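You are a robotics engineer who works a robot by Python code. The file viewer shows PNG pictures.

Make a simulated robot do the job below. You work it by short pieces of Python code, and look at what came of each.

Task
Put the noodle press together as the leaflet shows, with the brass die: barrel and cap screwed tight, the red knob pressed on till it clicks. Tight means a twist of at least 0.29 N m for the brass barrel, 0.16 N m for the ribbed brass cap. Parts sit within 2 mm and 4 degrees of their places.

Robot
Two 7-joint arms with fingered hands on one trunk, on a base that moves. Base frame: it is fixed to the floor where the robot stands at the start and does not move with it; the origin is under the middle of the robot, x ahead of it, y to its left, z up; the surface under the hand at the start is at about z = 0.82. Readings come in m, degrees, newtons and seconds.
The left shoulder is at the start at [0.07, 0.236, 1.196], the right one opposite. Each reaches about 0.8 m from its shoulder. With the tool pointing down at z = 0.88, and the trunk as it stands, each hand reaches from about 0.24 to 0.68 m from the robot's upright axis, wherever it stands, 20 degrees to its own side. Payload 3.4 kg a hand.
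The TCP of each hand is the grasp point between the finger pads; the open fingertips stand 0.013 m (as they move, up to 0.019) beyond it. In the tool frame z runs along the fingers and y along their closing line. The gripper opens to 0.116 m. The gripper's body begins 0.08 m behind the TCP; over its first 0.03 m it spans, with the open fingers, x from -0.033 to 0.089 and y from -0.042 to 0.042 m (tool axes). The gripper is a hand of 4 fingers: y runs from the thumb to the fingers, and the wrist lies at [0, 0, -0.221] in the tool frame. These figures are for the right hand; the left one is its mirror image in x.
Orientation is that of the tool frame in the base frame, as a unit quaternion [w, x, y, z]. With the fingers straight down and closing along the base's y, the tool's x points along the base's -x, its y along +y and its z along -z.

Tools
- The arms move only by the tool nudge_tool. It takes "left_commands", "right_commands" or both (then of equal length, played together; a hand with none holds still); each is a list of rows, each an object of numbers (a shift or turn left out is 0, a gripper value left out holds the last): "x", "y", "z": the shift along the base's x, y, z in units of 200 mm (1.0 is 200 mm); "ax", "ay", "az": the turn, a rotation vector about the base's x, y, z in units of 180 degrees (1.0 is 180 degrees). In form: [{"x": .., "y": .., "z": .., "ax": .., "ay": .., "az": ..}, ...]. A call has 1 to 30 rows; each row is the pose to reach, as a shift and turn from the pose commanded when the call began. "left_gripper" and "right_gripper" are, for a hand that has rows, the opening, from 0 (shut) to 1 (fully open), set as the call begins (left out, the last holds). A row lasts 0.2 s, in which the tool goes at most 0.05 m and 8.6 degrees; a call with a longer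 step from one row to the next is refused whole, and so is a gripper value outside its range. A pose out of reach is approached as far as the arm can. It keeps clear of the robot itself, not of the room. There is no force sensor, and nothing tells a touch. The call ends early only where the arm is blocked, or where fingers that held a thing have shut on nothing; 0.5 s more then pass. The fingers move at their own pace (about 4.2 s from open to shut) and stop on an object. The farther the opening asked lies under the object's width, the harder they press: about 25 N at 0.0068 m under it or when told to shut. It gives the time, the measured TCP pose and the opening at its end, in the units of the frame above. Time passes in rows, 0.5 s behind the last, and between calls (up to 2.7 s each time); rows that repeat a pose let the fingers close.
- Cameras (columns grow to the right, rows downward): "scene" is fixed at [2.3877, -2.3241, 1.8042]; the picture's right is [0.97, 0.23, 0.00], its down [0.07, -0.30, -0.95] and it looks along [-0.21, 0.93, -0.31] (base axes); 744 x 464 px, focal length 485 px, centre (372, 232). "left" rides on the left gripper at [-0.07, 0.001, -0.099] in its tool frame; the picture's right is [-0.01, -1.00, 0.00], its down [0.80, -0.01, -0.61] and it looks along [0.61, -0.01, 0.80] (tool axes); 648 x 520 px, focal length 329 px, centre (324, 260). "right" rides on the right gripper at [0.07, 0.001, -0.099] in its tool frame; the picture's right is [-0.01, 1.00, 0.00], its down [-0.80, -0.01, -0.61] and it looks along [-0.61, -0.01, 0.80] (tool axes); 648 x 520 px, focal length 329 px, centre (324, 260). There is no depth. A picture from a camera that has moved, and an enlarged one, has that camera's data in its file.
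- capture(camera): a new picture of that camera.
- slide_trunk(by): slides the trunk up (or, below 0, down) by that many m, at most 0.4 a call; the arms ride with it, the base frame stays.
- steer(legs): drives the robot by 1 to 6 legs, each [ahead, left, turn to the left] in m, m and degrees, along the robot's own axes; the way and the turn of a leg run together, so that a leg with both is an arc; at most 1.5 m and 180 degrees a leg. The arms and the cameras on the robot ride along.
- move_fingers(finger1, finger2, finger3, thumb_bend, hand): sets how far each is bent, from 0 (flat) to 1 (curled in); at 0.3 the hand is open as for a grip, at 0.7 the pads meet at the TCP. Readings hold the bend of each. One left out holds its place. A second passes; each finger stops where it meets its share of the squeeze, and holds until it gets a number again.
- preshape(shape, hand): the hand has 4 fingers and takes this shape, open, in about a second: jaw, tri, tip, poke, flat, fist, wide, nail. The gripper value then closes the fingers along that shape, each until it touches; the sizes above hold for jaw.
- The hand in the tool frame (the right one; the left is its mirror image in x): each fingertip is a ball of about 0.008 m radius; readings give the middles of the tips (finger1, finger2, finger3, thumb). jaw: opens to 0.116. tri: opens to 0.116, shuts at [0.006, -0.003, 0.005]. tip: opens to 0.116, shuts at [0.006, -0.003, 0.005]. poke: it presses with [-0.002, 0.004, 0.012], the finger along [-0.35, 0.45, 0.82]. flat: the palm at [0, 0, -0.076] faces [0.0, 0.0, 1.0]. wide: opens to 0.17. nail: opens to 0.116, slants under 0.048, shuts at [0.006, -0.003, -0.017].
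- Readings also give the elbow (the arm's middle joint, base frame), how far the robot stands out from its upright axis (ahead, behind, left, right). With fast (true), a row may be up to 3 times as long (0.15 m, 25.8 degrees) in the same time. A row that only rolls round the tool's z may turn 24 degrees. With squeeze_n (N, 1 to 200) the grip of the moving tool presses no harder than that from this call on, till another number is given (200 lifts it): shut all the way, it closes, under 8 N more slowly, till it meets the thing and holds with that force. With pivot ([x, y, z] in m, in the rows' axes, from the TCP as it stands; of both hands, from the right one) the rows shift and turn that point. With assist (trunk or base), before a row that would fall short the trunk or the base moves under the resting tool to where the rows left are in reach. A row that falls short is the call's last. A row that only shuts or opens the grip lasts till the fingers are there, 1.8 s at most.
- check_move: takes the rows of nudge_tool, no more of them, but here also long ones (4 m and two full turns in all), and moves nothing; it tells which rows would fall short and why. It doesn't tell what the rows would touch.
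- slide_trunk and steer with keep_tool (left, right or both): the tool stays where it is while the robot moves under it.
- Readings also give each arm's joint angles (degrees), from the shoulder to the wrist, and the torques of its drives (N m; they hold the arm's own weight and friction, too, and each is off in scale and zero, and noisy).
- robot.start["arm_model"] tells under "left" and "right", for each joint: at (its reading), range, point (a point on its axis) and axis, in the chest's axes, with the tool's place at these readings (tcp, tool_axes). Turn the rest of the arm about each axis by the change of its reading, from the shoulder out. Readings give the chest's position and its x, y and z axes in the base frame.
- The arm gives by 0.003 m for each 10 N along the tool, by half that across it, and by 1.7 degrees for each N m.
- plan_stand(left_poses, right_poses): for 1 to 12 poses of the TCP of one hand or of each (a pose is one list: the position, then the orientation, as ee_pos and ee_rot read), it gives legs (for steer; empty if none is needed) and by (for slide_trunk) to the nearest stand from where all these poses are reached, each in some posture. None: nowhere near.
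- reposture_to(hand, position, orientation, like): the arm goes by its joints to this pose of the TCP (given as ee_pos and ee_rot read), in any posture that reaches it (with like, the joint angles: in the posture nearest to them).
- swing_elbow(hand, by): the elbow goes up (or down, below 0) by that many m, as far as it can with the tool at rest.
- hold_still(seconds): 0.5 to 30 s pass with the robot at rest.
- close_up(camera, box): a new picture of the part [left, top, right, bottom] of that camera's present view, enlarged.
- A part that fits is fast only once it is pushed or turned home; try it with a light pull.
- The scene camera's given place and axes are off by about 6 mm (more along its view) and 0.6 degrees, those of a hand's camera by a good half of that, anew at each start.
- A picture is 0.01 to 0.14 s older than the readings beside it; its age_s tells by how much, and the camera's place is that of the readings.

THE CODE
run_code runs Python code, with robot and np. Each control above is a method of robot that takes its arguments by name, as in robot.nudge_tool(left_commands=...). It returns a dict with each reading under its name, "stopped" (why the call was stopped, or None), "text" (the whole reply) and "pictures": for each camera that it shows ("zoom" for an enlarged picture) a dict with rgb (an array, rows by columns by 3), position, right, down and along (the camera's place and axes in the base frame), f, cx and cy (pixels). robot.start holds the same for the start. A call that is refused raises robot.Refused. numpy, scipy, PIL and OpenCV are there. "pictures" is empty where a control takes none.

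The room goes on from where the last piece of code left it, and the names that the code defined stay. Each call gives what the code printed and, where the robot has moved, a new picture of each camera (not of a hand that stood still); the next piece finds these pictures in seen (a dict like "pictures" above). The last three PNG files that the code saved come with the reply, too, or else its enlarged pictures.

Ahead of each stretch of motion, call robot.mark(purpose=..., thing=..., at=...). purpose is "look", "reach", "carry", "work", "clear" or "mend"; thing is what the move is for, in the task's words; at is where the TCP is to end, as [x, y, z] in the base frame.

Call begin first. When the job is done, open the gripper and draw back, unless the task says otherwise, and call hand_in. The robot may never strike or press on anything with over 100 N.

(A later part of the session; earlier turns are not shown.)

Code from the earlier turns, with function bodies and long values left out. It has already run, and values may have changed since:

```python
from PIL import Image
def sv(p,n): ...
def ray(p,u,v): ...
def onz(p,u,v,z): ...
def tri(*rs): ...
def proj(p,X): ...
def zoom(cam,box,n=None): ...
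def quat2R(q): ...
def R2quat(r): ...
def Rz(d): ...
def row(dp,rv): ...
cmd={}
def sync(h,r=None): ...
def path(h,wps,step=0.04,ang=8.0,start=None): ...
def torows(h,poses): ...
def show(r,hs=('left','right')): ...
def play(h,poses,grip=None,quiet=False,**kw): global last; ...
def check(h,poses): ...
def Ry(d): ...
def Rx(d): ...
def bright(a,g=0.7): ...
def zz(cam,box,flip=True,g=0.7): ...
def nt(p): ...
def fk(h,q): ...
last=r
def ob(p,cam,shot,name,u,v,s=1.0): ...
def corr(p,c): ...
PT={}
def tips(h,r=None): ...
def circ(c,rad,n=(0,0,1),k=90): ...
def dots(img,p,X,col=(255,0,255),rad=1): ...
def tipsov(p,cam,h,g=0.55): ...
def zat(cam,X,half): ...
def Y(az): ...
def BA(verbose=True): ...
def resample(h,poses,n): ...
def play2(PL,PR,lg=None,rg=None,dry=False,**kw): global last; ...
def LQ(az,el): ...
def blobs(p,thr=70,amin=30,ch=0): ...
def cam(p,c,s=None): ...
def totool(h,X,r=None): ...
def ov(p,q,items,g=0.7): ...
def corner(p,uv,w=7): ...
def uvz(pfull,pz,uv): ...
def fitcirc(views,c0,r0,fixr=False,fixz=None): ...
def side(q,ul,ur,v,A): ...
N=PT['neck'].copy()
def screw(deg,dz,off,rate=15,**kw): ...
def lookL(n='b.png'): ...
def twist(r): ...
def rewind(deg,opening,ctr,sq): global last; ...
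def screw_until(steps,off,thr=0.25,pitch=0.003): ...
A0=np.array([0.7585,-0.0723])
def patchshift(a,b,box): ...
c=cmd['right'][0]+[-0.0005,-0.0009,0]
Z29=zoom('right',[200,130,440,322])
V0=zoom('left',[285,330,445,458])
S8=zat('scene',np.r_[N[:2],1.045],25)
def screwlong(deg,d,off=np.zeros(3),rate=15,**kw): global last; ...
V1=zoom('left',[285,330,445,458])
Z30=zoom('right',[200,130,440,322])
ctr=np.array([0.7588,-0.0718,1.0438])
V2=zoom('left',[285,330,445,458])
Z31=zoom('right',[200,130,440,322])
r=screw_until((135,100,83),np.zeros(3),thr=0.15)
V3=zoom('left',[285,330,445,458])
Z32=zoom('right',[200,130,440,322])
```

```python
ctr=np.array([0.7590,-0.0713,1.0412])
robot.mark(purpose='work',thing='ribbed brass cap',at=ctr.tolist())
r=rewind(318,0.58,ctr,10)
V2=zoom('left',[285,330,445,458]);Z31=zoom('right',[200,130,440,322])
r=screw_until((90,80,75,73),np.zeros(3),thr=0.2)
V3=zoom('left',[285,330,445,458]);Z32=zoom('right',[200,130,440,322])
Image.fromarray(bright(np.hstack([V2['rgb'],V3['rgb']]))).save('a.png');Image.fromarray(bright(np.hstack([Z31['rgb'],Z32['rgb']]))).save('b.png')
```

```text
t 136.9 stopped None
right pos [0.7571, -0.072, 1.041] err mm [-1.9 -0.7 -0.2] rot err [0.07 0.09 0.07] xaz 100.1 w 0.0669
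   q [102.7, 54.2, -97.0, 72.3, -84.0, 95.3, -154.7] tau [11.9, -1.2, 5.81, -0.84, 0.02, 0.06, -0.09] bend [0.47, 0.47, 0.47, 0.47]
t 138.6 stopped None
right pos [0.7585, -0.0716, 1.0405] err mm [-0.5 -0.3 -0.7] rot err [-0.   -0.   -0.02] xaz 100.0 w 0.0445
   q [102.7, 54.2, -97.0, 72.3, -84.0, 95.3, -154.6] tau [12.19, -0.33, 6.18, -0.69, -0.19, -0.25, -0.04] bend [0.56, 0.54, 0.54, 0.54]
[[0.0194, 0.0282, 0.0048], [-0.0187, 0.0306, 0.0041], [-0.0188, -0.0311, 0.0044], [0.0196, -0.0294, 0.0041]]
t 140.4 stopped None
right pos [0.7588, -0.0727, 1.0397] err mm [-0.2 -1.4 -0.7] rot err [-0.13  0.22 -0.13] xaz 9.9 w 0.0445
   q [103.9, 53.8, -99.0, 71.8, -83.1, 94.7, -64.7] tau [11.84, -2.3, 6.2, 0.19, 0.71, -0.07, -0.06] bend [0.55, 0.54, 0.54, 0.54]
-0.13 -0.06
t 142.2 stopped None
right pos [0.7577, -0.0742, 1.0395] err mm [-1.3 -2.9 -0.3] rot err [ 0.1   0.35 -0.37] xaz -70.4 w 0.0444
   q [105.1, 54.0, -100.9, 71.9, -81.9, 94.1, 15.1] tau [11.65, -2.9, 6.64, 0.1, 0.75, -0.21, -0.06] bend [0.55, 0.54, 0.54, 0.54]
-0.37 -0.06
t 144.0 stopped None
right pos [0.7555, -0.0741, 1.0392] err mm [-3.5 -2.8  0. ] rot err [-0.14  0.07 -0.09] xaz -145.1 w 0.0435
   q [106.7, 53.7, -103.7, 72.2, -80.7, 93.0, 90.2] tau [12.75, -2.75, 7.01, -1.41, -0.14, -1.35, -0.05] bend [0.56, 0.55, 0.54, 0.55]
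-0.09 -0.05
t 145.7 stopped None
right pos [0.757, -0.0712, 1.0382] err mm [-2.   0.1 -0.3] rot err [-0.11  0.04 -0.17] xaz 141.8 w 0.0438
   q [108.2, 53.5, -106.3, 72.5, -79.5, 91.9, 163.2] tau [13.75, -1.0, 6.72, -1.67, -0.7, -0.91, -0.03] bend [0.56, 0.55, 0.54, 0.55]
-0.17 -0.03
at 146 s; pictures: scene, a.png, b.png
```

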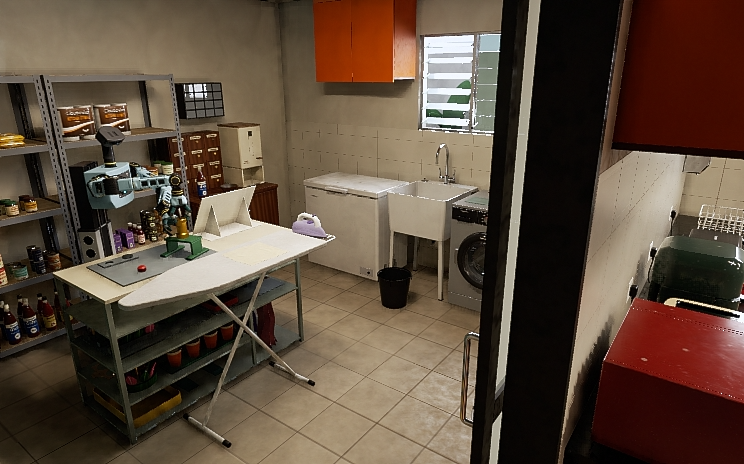

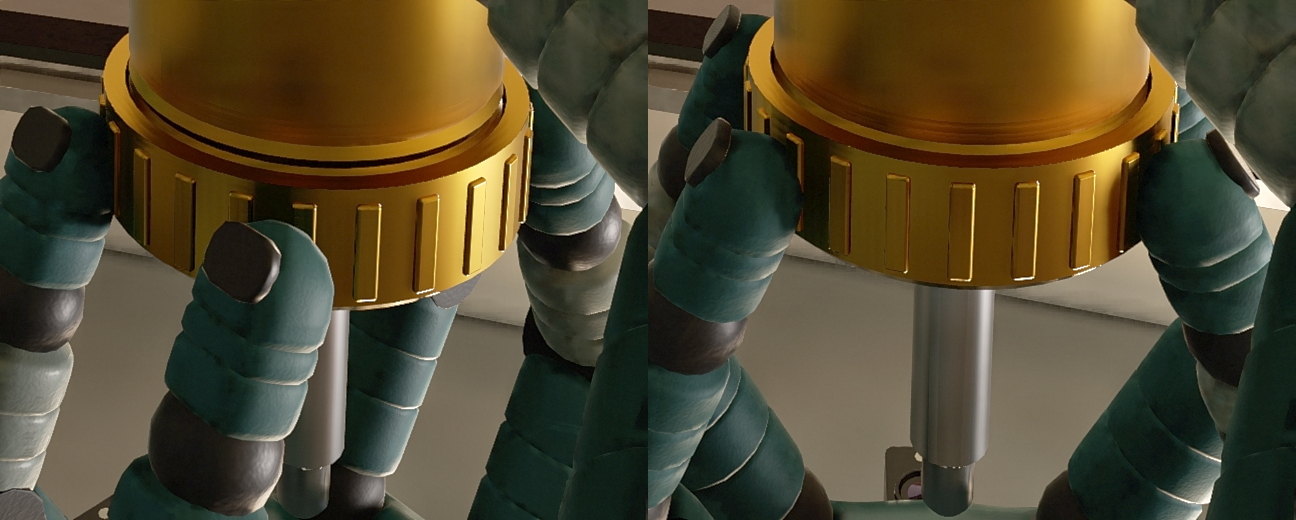

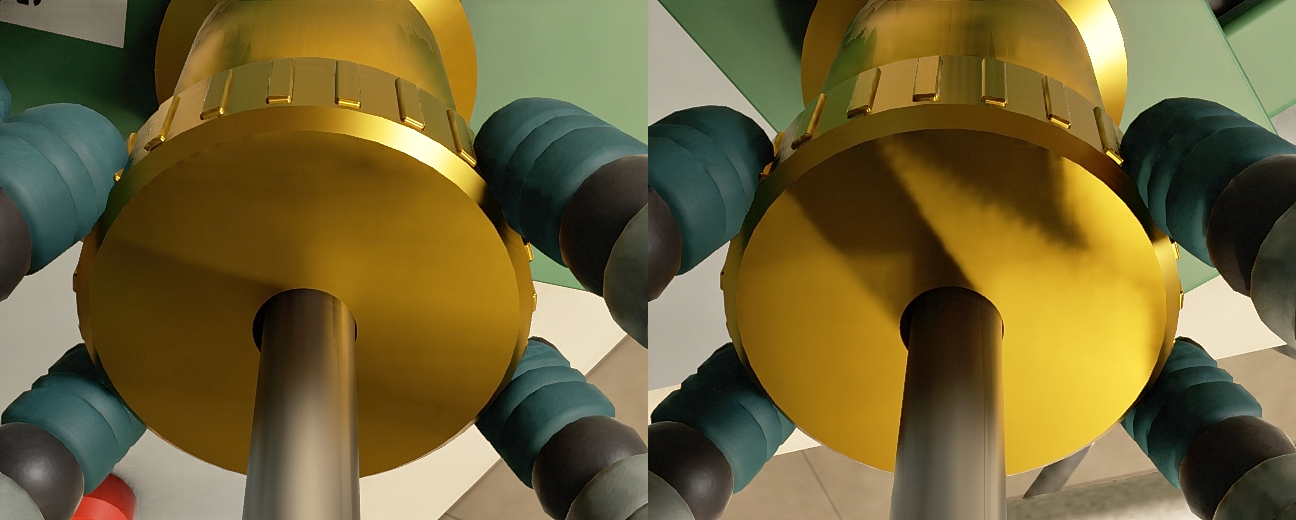

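```python
ctr=np.array([0.7586,-0.0718,1.0386])
robot.mark(purpose='work',thing='ribbed brass cap',at=ctr.tolist())
r=rewind(176,0.58,ctr,10)
V2=zoom('left',[285,330,445,458]);Z31=zoom('right',[200,130,440,322])
r=screw_until((45,45,43,43),np.zeros(3),thr=0.3)
V3=zoom('left',[285,330,445,458]);Z32=zoom('right',[200,130,440,322])
Image.fromarray(bright(np.hstack([V2['rgb'],V3['rgb']]))).save('a.png');Image.fromarray(bright(np.hstack([Z31['rgb'],Z32['rgb']]))).save('b.png')
```

```text
t 149.4 stopped None
right pos [0.758, -0.0723, 1.0382] err mm [-0.6 -0.5 -0.4] rot err [-0.13  0.3  -0.2 ] xaz -42.2 w 0.0685
   q [104.5, 53.9, -100.2, 72.1, -82.5, 94.2, -12.7] tau [11.14, -0.43, 5.7, -0.28, -0.14, -0.05, -0.1] bend [0.47, 0.47, 0.47, 0.46]
t 151.2 stopped None
right pos [0.7581, -0.0723, 1.0377] err mm [-0.5 -0.5 -0.9] rot err [-0.02  0.25 -0.31] xaz -42.3 w 0.0445
   q [104.4, 54.0, -100.2, 72.2, -82.4, 94.2, -12.6] tau [12.07, -0.63, 5.94, -0.79, -0.16, 0.04, -0.04] bend [0.54, 0.54, 0.55, 0.55]
[[0.0185, 0.031, 0.0055], [-0.0189, 0.0314, 0.0051], [-0.0189, -0.0296, 0.0047], [0.0179, -0.0298, 0.0033]]
t 153.4 stopped None
right pos [0.7583, -0.0718, 1.0378] err mm [-0.3  0.  -0.4] rot err [0.24 0.09 0.65] xaz -86.4 w 0.0447
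   q [106.2, 54.3, -102.8, 72.8, -81.0, 93.0, 31.5] tau [14.15, -0.59, 7.41, -0.77, 0.18, 0.32, 0.18] bend [0.54, 0.54, 0.55, 0.55]
0.65 0.18
t 154.6 stopped None
right pos [0.7581, -0.071, 1.0402] err mm [-0.5  0.8  2.4] rot err [ 0.14 -0.31  1.03] xaz -131.0 w 0.0463
   q [106.3, 54.3, -102.6, 73.0, -81.4, 93.0, 76.5] tau [11.38, 0.55, 4.95, -0.27, 0.52, 1.56, 0.45] bend [0.54, 0.56, 0.56, 0.53]
1.03 0.45
at 155 s; pictures: scene, right, a.png, b.png
```

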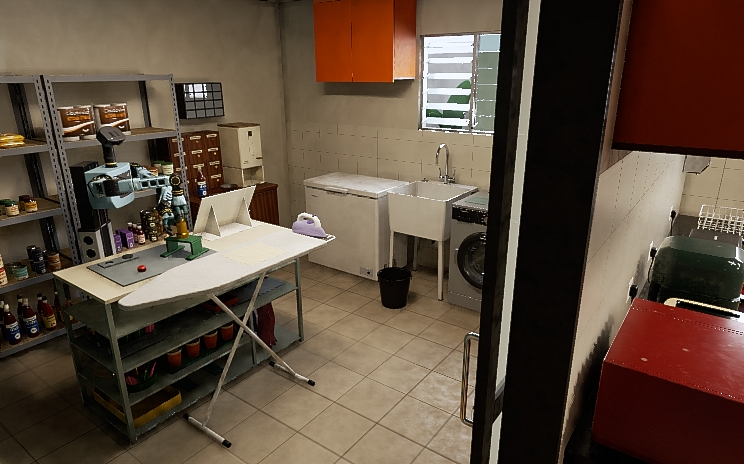

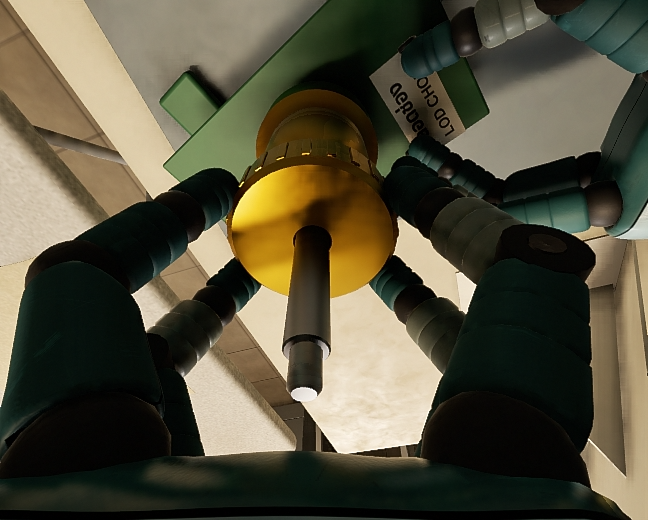

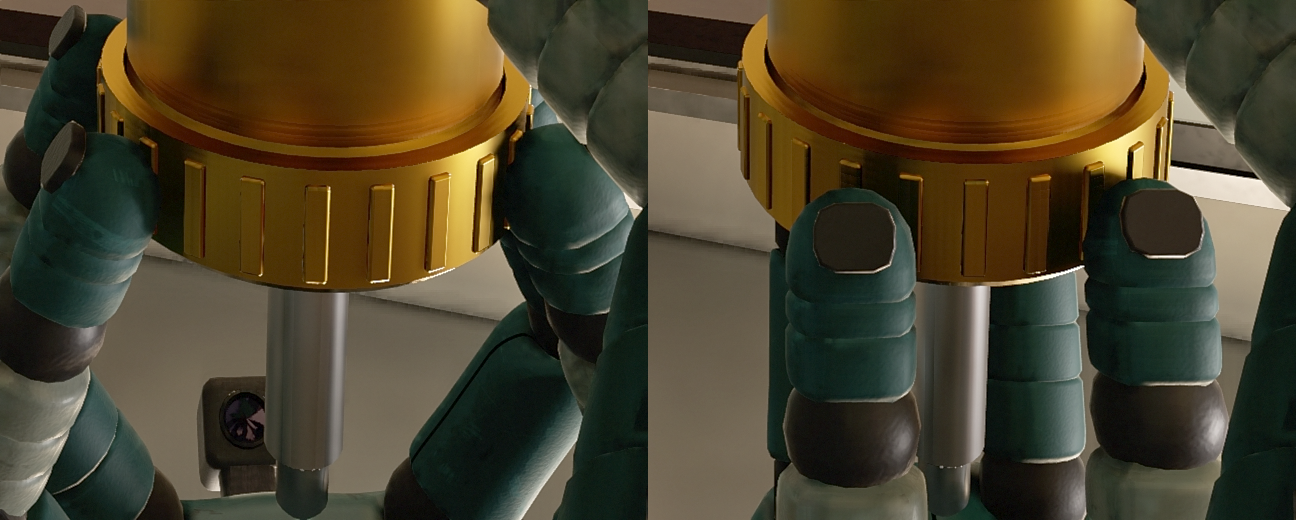

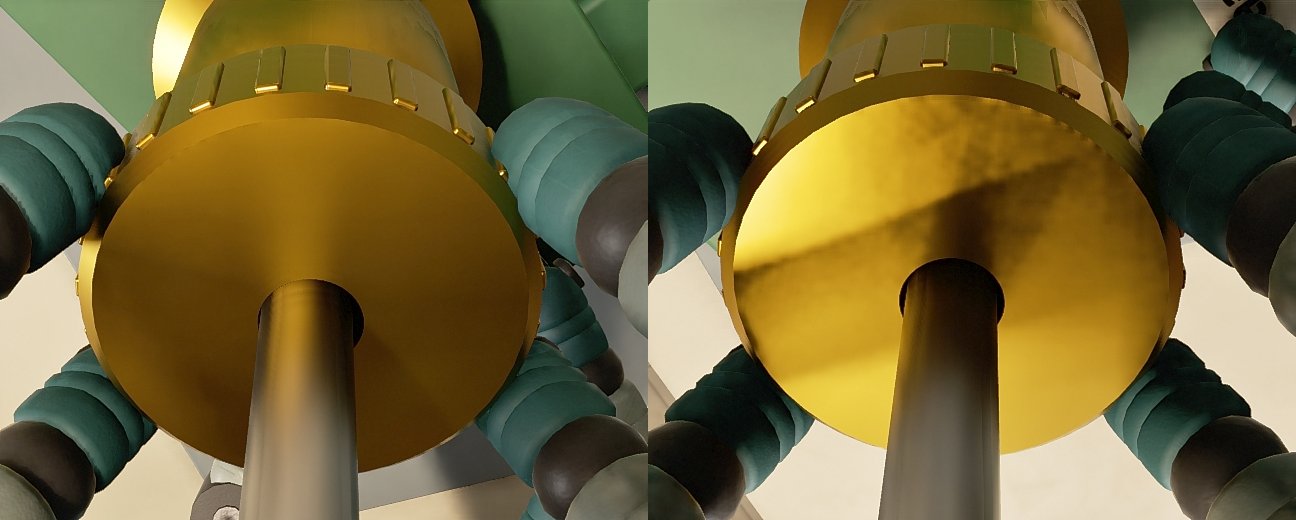

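```python
c,Q=cmd['right'];c=c+[0,0,0.002]
robot.mark(purpose='clear',thing='ribbed brass cap',at=[c[0],c[1],1.13])
r=play('right',[(c,Q)]*4+path('right',[(np.r_[c[:2],1.13],None,0.024)],start=(c,Q)),grip=0.54)
Z25=zoom('right',[235,100,395,228]);Z26=zoom('left',[300,380,420,476]);S8=zat('scene',np.r_[N[:2],1.065],25)
Kp=PT['knob'].copy();hk=np.r_[Kp[:2]+[0.0008,0.0013],0.895]
robot.mark(purpose='reach',thing='red knob',at=[hk[0],hk[1],0.8465])
P=path('right',[((0.735,-0.18,1.125),Y(232),0.037),(hk+[0.003,0.015,0.07],Y(238)),(hk,None,0.026)])
if check('right',P): r=play('right',P,grip=0.42)
Z27=zoom('right',[200,100,440,292])
Image.fromarray(np.hstack([ov(Z25,cam(Z25,'right'),[(np.r_[A0,1.0986],0.003)]),bright(Z26['rgb'])])).save('a.png')
Image.fromarray(ov(S8,cam(S8,'scene'),[(np.r_[A0,1.0416],0.0285),(np.r_[A0,1.0986],0.003)])).save('b.png')
q=cam(Z27,'right');im=ov(Z27,q,[(Kp,0.0143,(0,255,255))]+[(np.r_[t[:2],0.841],0.008,(0,255,0)) for t in tips('right')]);Image.fromarray(im).save('c.png')
```

```text
t 157.6 stopped None
right pos [0.758, -0.0728, 1.1296] err mm [-0.6 -1.  -0.4] rot err [-0.06 -0.15 -0.1 ] xaz -132.1 w 0.0632
   q [115.3, 49.3, -101.8, 64.6, -78.5, 103.5, 74.6] tau [11.09, -1.42, 4.89, -0.55, -0.12, -0.04, -0.11] bend [0.49, 0.48, 0.48, 0.48]
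12 every row is in reach
t 161.3 stopped None
right pos [0.6883, -0.3415, 0.895] err mm [ 1.8 -0.7  0. ] rot err [-0.06  0.1  -0.1 ] xaz -122.1 w 0.049
   q [95.2, 85.2, -110.2, 70.9, -84.7, 75.9, 34.6] tau [5.95, -0.49, 5.64, -0.83, -0.04, 0.1, -0.09] bend [0.53, 0.53, 0.54, 0.54]
at 161 s; pictures: scene, right, a.png, b.png, c.png
```

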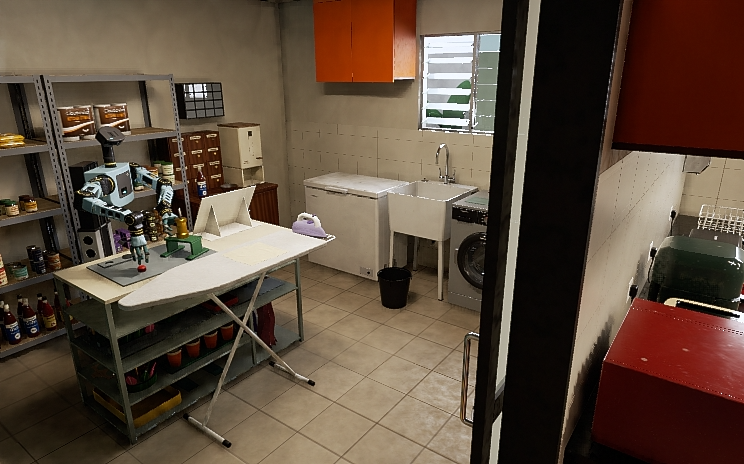

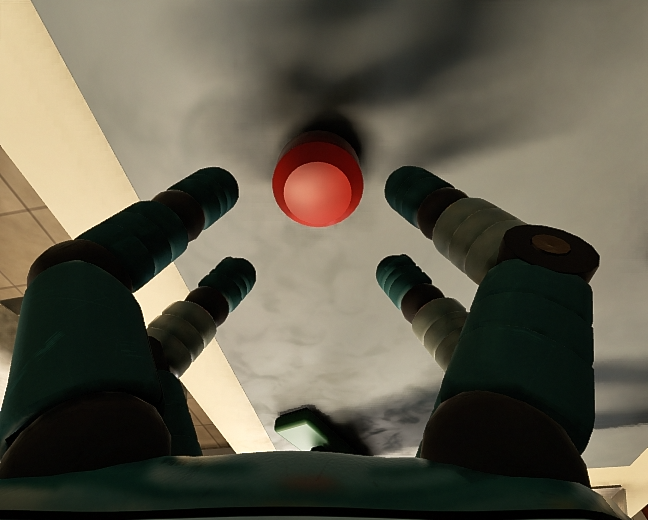

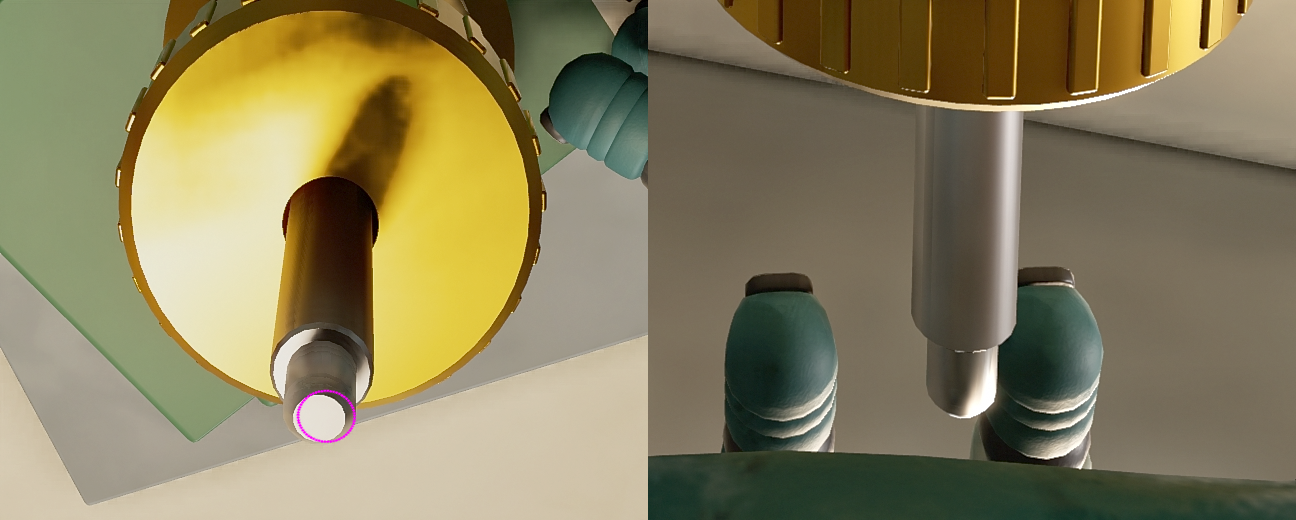

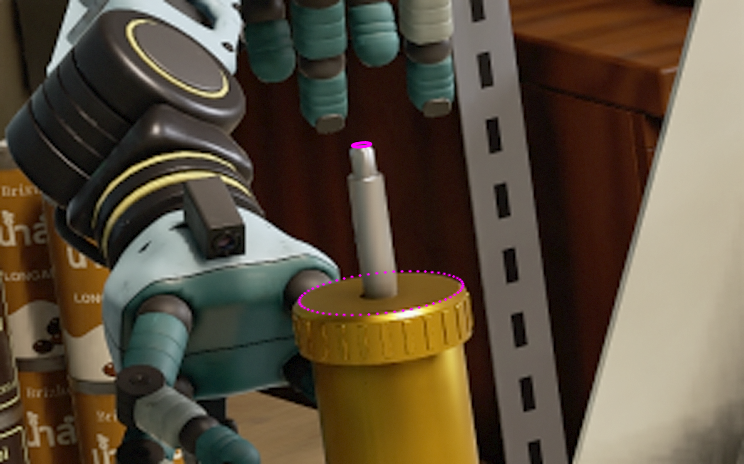

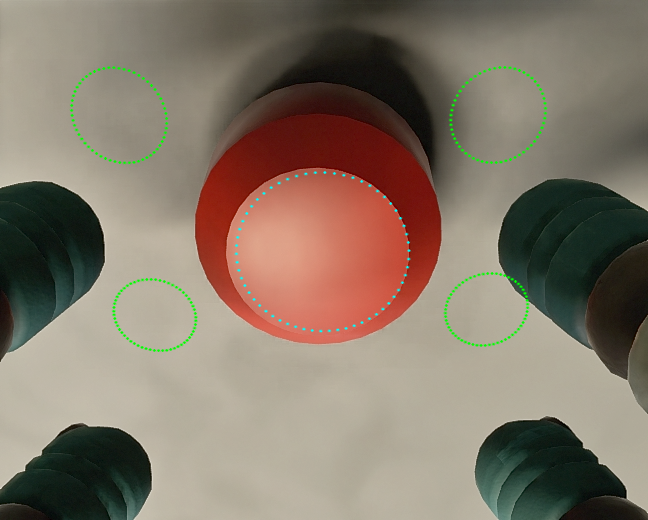

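```python
g=np.r_[hk[:2]+[-0.0015,-0.0007],0.8468]
r=play('right',path('right',[(g+[0,0,0.014],None,0.018),(g,None,0.008)]),quiet=True)
r=play('right',[cmd['right']],grip=0,squeeze_n=22);print(r['right_fingertips'])
K0=zoom('right',[215,160,415,320])
if 0.01<r['right_grip_width']<0.035:
    h5=np.array([0.7592,-0.0718,1.1185])
    robot.mark(purpose='carry',thing='red knob',at=[h5[0],h5[1],1.103])
    P=path('right',[(g+[0,0,0.015],None,0.015),(g+[0.002,0.005,0.07],None,0.03),((0.725,-0.22,1.08),None),((0.75,-0.12,1.135),None),(h5+[0,-0.004,0.016],None,0.025),(h5,None,0.008)])
    if check('right',P): r=play('right',P);print(r['right_fingertips'])
K1=zoom('right',[215,160,415,320]);K2=zoom('right',[215,110,415,270]);Z26=zoom('left',[300,380,420,476]);S8=zat('scene',np.r_[N[:2],1.09],25)
Image.fromarray(bright(np.hstack([K0['rgb'],K1['rgb'],K2['rgb']]))).save('a.png');Image.fromarray(bright(Z26['rgb'],0.55)).save('b.png')
Image.fromarray(bright(S8['rgb'])).save('c.png')
```

```text
t 164.5 stopped None
right pos [0.6848, -0.3426, 0.8448] err mm [-0.2 -1.1 -2. ] rot err [-0.06  0.1  -0.1 ] xaz -122.1 w 0.0214
   q [93.1, 81.9, -118.8, 67.7, -79.5, 66.5, 33.1] tau [6.98, 0.76, 4.9, -1.05, -0.12, 0.04, -0.07] bend [0.64, 0.64, 0.65, 0.64]
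[[0.0178, 0.0168, 0.0025], [-0.019, 0.0169, 0.0039], [-0.0186, -0.0156, 0.0037], [0.0202, -0.0141, 0.0024]]
17 every row is in reach
t 168.5 stopped None
right pos [0.7588, -0.0726, 1.1186] err mm [-0.4 -0.8  0.1] rot err [-0.06  0.1  -0.1 ] xaz -122.1 w 0.0215
   q [114.2, 49.8, -102.1, 65.6, -78.7, 102.4, 65.0] tau [11.46, -1.42, 5.29, -0.86, -0.07, 0.03, -0.09] bend [0.64, 0.64, 0.65, 0.64]
[[0.0178, 0.0168, 0.0025], [-0.019, 0.0169, 0.0039], [-0.0186, -0.0156, 0.0037], [0.02, -0.0147, 0.0029]]
at 169 s; pictures: scene, right, a.png, b.png, c.png
```

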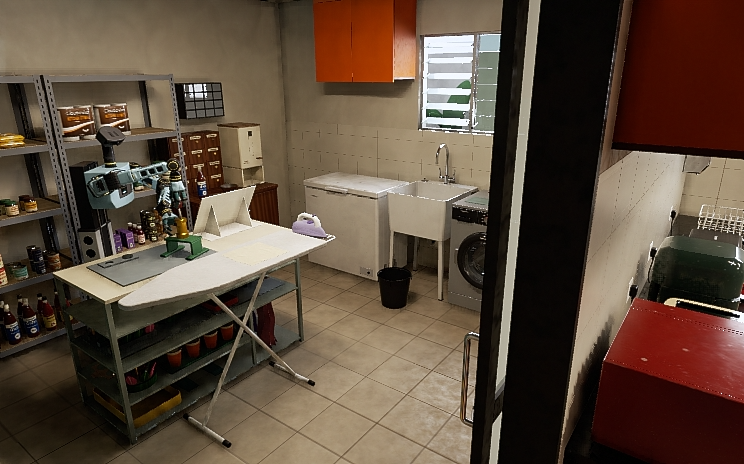

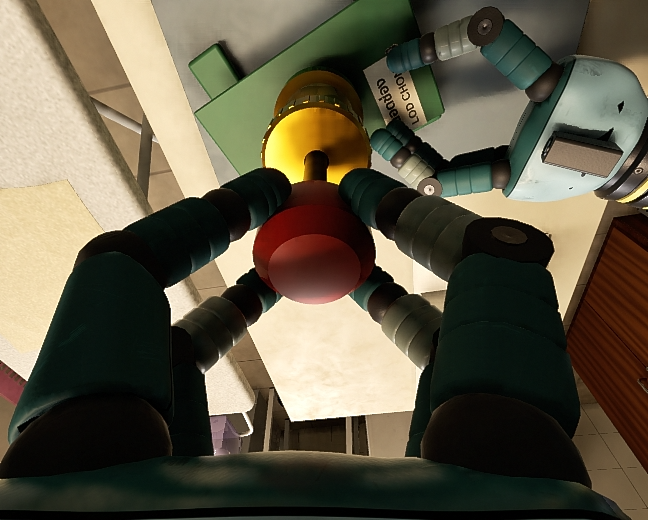

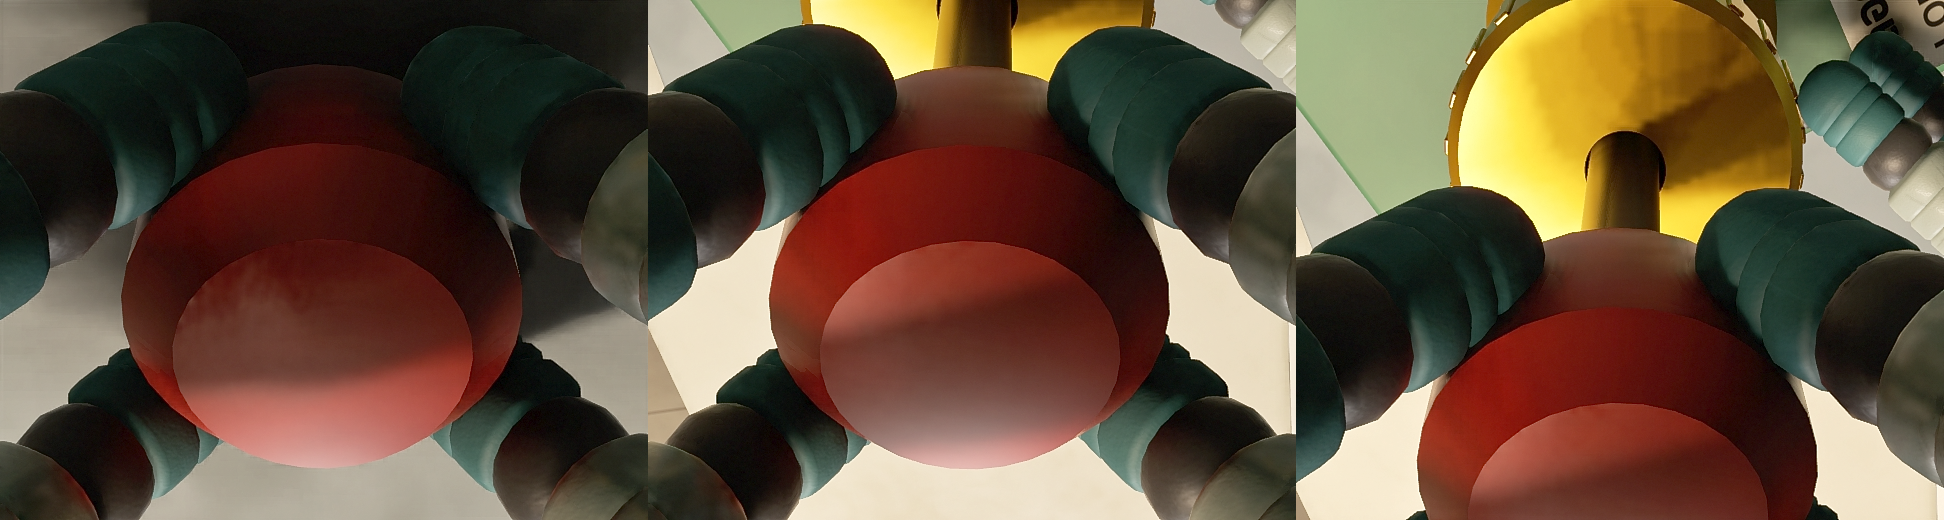

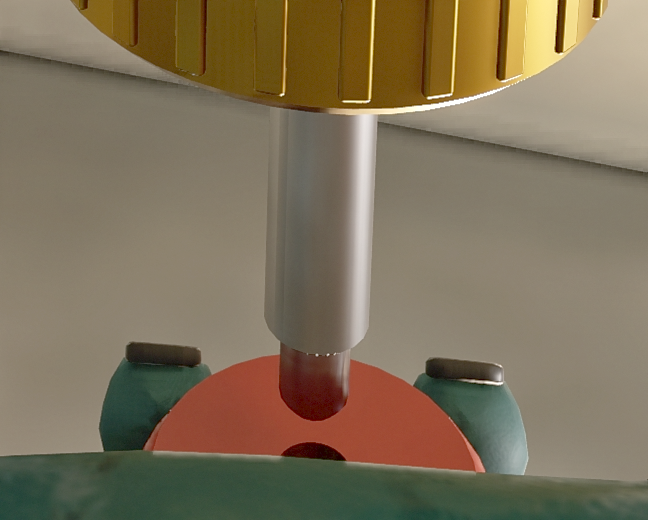

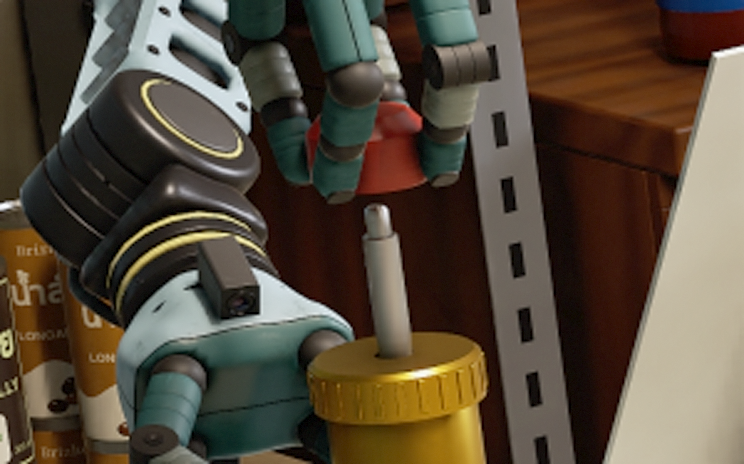

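```python
A3=np.r_[A0,1.0]
k1=cam(K1,'right');k2=cam(K2,'right');zl=cam(Z26,'left')
print('knob',side(k1,121,521.5,300,A3),side(k1,172,472,357,A3),'rod',side(k2,286,364,225,A3),'caphole',side(k2,289,370,172,A3),'cap',side(k2,153,507,160,A3))
z=cam(Z25,'right');print('earlier: tip',side(z,295,345,418,A3),'rod',side(z,271,374,365,A3),'caphole',side(z,282,379,224,A3))
print('left: pin',side(zl,279,349,390,A3),'hole',side(zl,281,346,459,A3),'knob',side(zl,144,482,458,A3))
print(fitcirc([(zl,[(275,355),(355,358),(212,375),(415,386),(160,423),(470,441),(144,450),(485,470)])],np.r_[A0,1.105],0.021,fixr=True))
print(fitcirc([(zl,[(275,355),(355,358),(212,375),(415,386),(160,423),(470,441),(144,450),(485,470)])],np.r_[A0,1.105],0.021,fixz=1.106))
print([proj(zl,np.r_[A0,z_]) for z_ in (1.0866,1.0986,1.106)])
```

```text
knob [   0.3   20.4 1131.1] [   0.5   14.6 1136.2] rod [  -0.8    6.  1061.6] caphole [  -0.5    6.9 1040. ] cap [   0.1   28.  1064.4]
earlier: tip [  -0.7    2.6 1099.2] rod [  -0.7    5.8 1087.3] caphole [  -0.6    6.8 1043. ]
left: pin [  -0.5    4.  1097.1] hole [  -0.2    3.8 1106.5] knob [  -0.6   19.5 1104.5]
(array([ 0.7624, -0.0745,  1.1142,  0.021 ]), array([ 0.7, -2.6,  1.7, -0.8,  1.7,  0.7, -2.4,  0.6]))
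(array([ 0.7551, -0.07  ,  1.105 ,  0.02  ]), array([ 0.8, -2.6,  1.8, -0.8,  1.8,  0.6, -2.3,  0.5]))
[array([321.1677, 310.7008]), array([317.7378, 400.6383]), array([315.6622, 455.0669])]
at 169 s; pictures: none, as the robot has not moved
```

```python
c=cmd['right'][0]+[0.0009,-0.0007,0]
robot.mark(purpose='carry',thing='red knob',at=[c[0],c[1],1.105])
r=play('right',path('right',[(c-[0,0,0.004],None,0.005),(np.r_[c[:2],1.105],None,0.0025)]))
K3=zoom('right',[215,160,415,320]);Z26=zoom('left',[300,380,420,476]);S8=zat('scene',np.r_[N[:2],1.09],25)
Image.fromarray(np.hstack([bright(K3['rgb']),bright(Z26['rgb'],0.55)])).save('a.png')
Image.fromarray(bright(S8['rgb'])).save('c.png')
```

```text
t 170.2 stopped None
right pos [0.7587, -0.0723, 1.1048] err mm [-1.4  0.2 -0.2] rot err [-0.06  0.1  -0.1 ] xaz -122.1 w 0.0215
   q [112.8, 50.4, -102.3, 66.5, -79.1, 100.8, 65.2] tau [11.56, -1.47, 5.3, -0.89, -0.17, -0.1, -0.06] bend [0.65, 0.64, 0.65, 0.64]
at 170 s; pictures: scene, right, a.png, c.png
```

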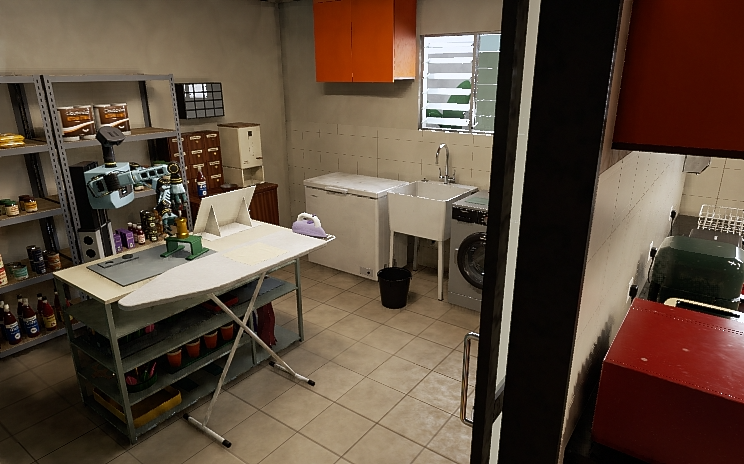

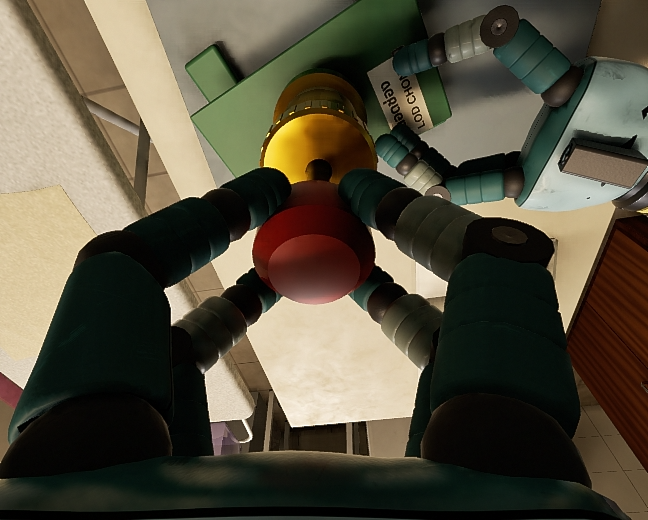

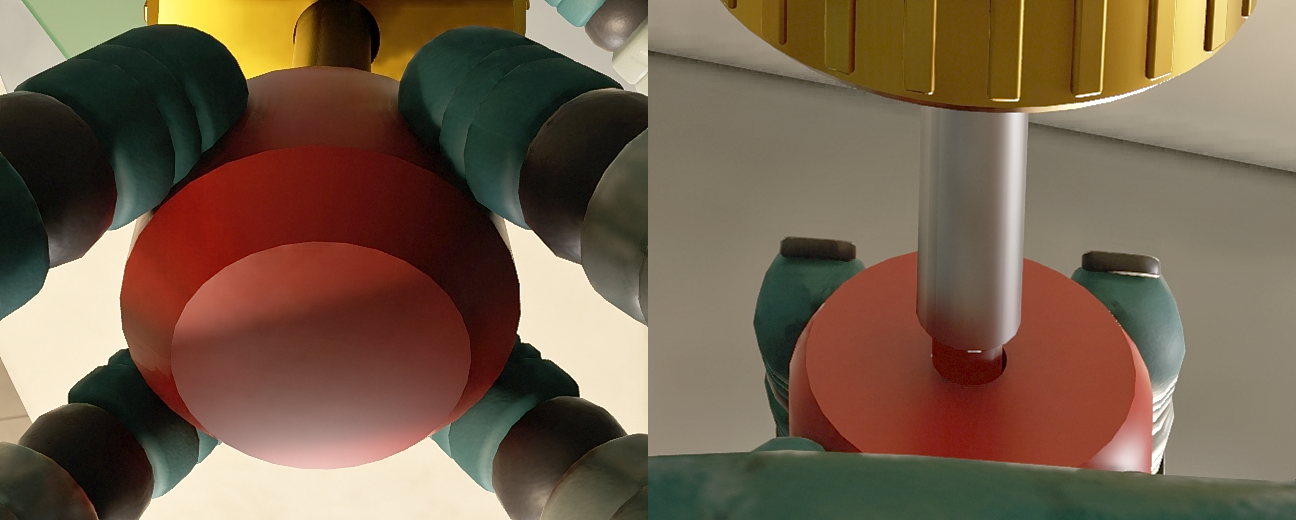

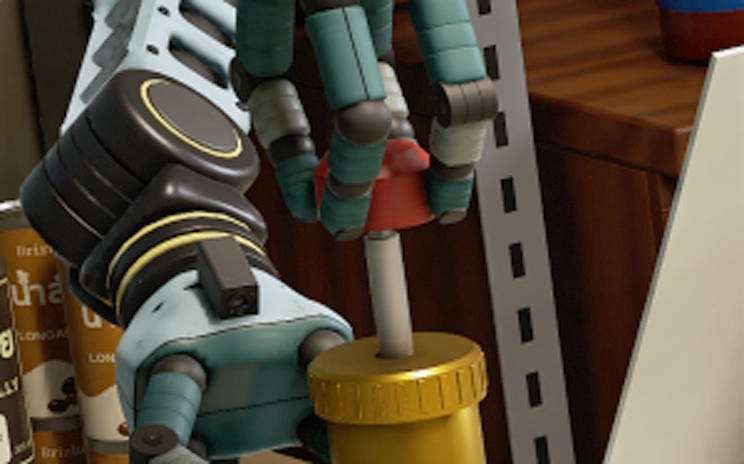

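```python
c=cmd['right'][0]+[-0.0003,0.0,0]
robot.mark(purpose='work',thing='red knob',at=[c[0],c[1],1.098])
r=play('right',path('right',[(np.r_[c[:2],1.087],None,0.003)]))
K4=zoom('right',[215,160,415,320]);Z26b=zoom('left',[300,380,420,476]);S8=zat('scene',np.r_[N[:2],1.09],25)
Image.fromarray(np.hstack([bright(K4['rgb']),bright(Z26b['rgb'],0.55)])).save('a.png')
Image.fromarray(bright(S8['rgb'])).save('c.png')
```

```text
t 171.8 stopped None
right pos [0.7583, -0.0724, 1.0977] err mm [-1.5  0.1 10.7] rot err [ 0.32 -0.35 -0.1 ] xaz -122.1 w 0.0222
   q [111.9, 51.3, -102.2, 67.5, -79.3, 99.4, 65.3] tau [0.86, -1.65, -1.56, 0.48, 0.17, 0.08, -0.13] bend [0.65, 0.65, 0.65, 0.64]
at 172 s; pictures: scene, right, a.png, c.png
```

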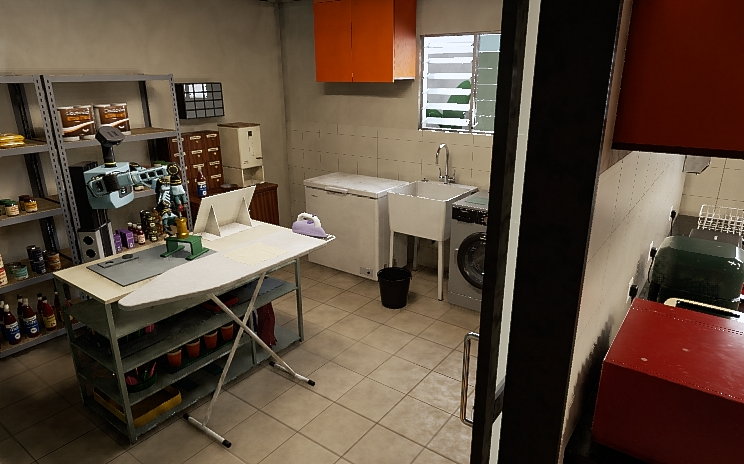

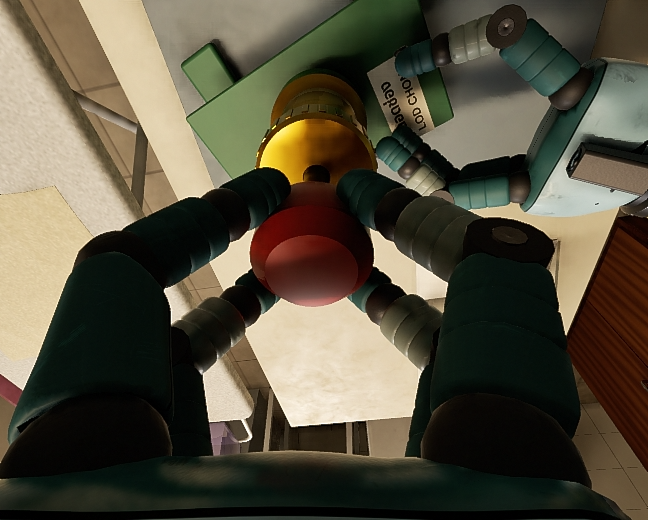

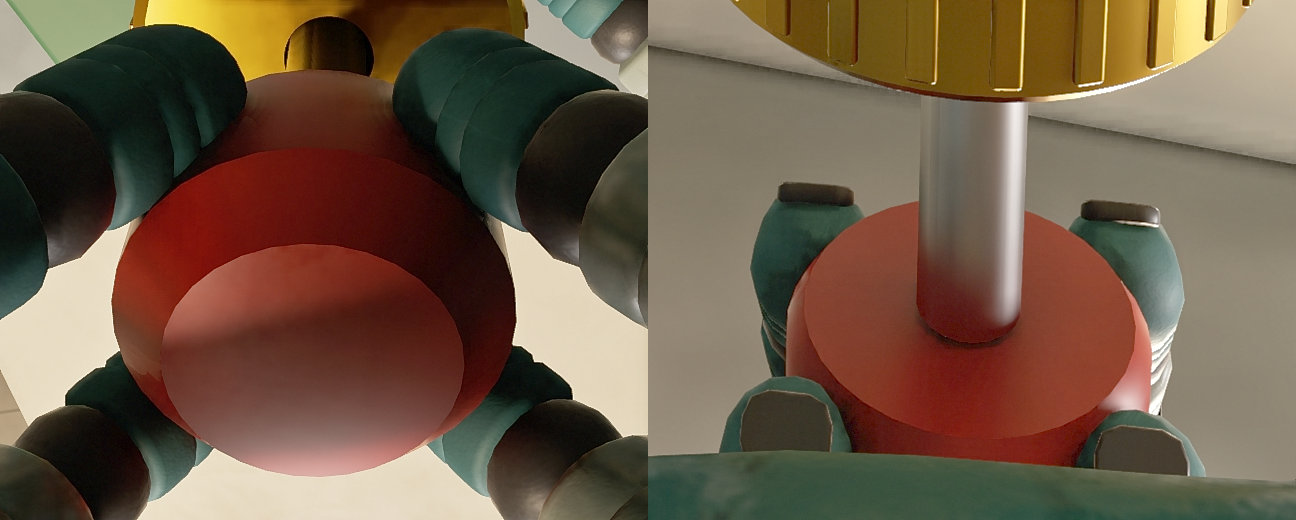

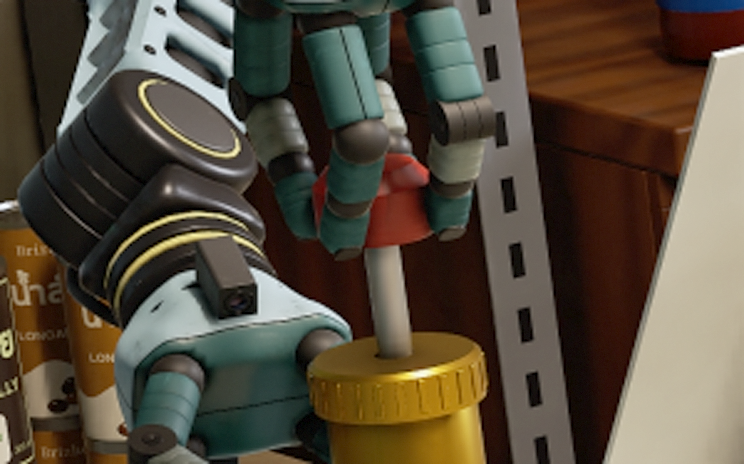

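```python
c=cmd['right'][0]+[-0.0003,0,0]
robot.mark(purpose='work',thing='red knob (light pull)',at=[c[0],c[1],1.108])
r=play('right',path('right',[(np.r_[c[:2],1.108],None,0.0045)]))
K5=zoom('right',[215,160,415,320]);Z26c=zoom('left',[300,380,420,476]);S8=zat('scene',np.r_[N[:2],1.09],25)
Image.fromarray(np.hstack([bright(K5['rgb']),bright(Z26c['rgb'],0.55)])).save('a.png')
Image.fromarray(bright(S8['rgb'])).save('c.png')
```

```text
t 173.2 stopped None
right pos [0.7585, -0.0733, 1.1064] err mm [-1.  -0.8 -1.6] rot err [ 0.3   0.17 -0.1 ] xaz -122.1 w 0.0217
   q [112.7, 50.7, -101.7, 66.5, -79.1, 101.1, 65.0] tau [13.84, -2.04, 6.3, -1.46, -0.43, 0.03, -0.04] bend [0.65, 0.65, 0.64, 0.64]
at 173 s; pictures: scene, right, a.png, c.png
```

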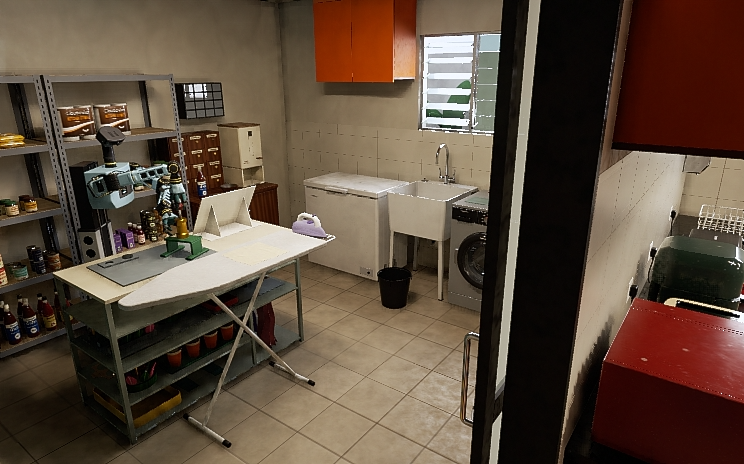

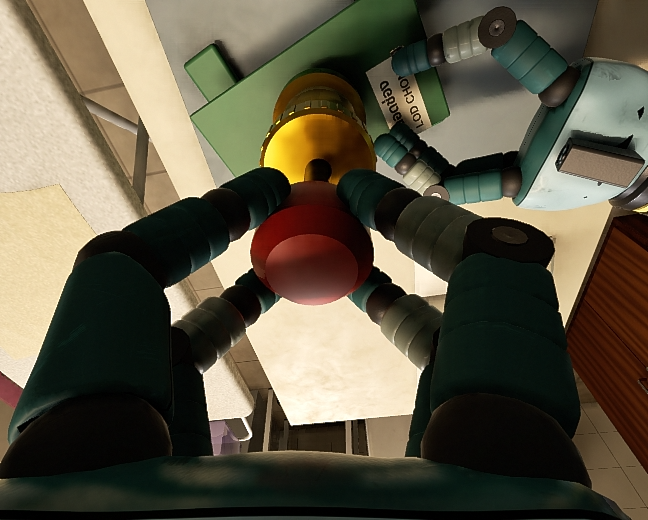

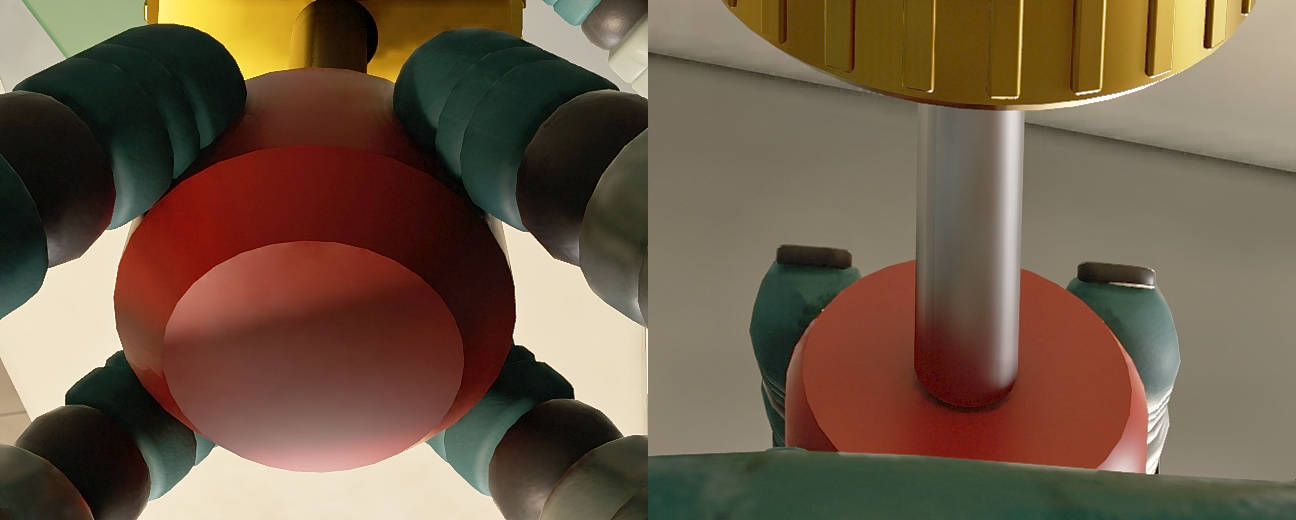

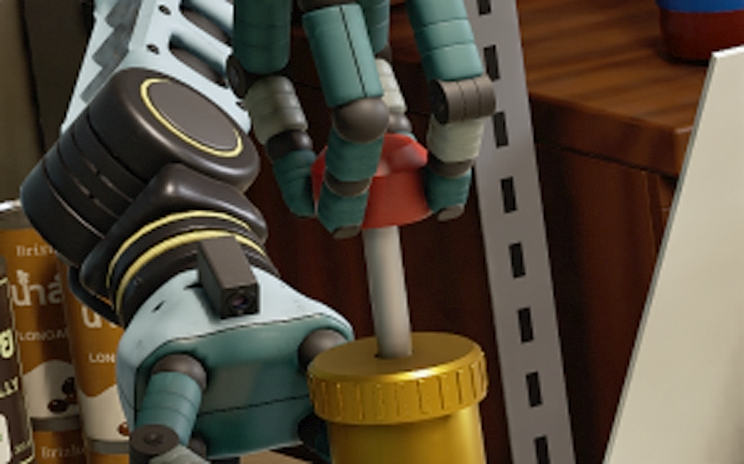

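```python
c=cmd['right'][0]+[0.0002,0.0001,0];lp=cmd['left'][0]
robot.mark(purpose='carry',thing='plunger with red knob',at=[c[0],c[1],1.0975])
r=play2(path('left',[(lp+[-0.003,0.003,0.016],None,0.006)]),path('right',[(np.r_[c[:2],1.097],None,0.004)]))
c,Q=cmd['right']
robot.mark(purpose='clear',thing='noodle press',at=[0.62,-0.2,1.18])
PR=[(c,Q)]*5+path('right',[(np.r_[c[:2],1.155],None,0.02),((0.73,-0.10,1.175),None,0.025),((0.62,-0.2,1.18),Y(226),0.035)])
PL=path('left',[((0.57,0.07,1.04),LQ(-40,-38),0.013)])
r=play2(PL,PR,lg=1.0,rg=1.0)
F1=zat('scene',np.r_[N[:2],0.98],50);F2=zoom('scene',[90,215,220,295]);F3=zoom('left',[170,80,500,345])
Image.fromarray(bright(np.hstack([F1['rgb'],F2['rgb']]),0.85)).save('a.png');Image.fromarray(bright(F3['rgb'])[::-1,::-1]).save('b.png')
```

```text
every row is in reach
t 174.3 stopped None
left pos [0.6959, -0.0488, 0.9718] err mm [ 0.9  0.2 -1.2] rot err [0.02 0.06 0.3 ] xaz -39.7 w 0.035
   q [71.9, -18.1, -94.3, 60.7, -152.6, 29.0, 143.5] tau [12.09, -2.42, 6.11, 1.48, -0.4, -0.58, 0.04] bend [0.58, 0.58, 0.58, 0.58]
right pos [0.7601, -0.0728, 1.0994] err mm [ 0.4 -0.4  2.4] rot err [ 0.2   0.11 -0.1 ] xaz -122.1 w 0.0217
   q [111.9, 51.0, -101.8, 67.3, -79.3, 100.2, 65.4] tau [10.02, -1.83, 4.39, -1.07, -0.43, -0.31, -0.14] bend [0.65, 0.65, 0.64, 0.64]
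every row is in reach
t 178.5 stopped None
left pos [0.571, 0.0705, 1.0406] err mm [1.  0.5 0.6] rot err [-0.17  0.07  0.1 ] xaz -39.7 w 0.1161
   q [85.4, 12.5, -89.9, 113.0, -135.3, 55.5, 145.9] tau [11.2, -0.41, 7.44, 0.78, -0.74, -0.39, 0.15] bend [0.3, 0.3, 0.3, 0.29]
right pos [0.6196, -0.2002, 1.1798] err mm [-0.4 -0.2 -0.2] rot err [ 0.41 -0.08 -0.1 ] xaz -134.1 w 0.1153
   q [168.1, 78.2, -139.9, 96.1, -73.9, 115.6, 76.7] tau [6.09, -7.8, 5.56, -0.82, -0.15, 0.1, -0.02] bend [0.3, 0.3, 0.3, 0.31]
at 179 s; pictures: scene, right, left, a.png, b.png
```

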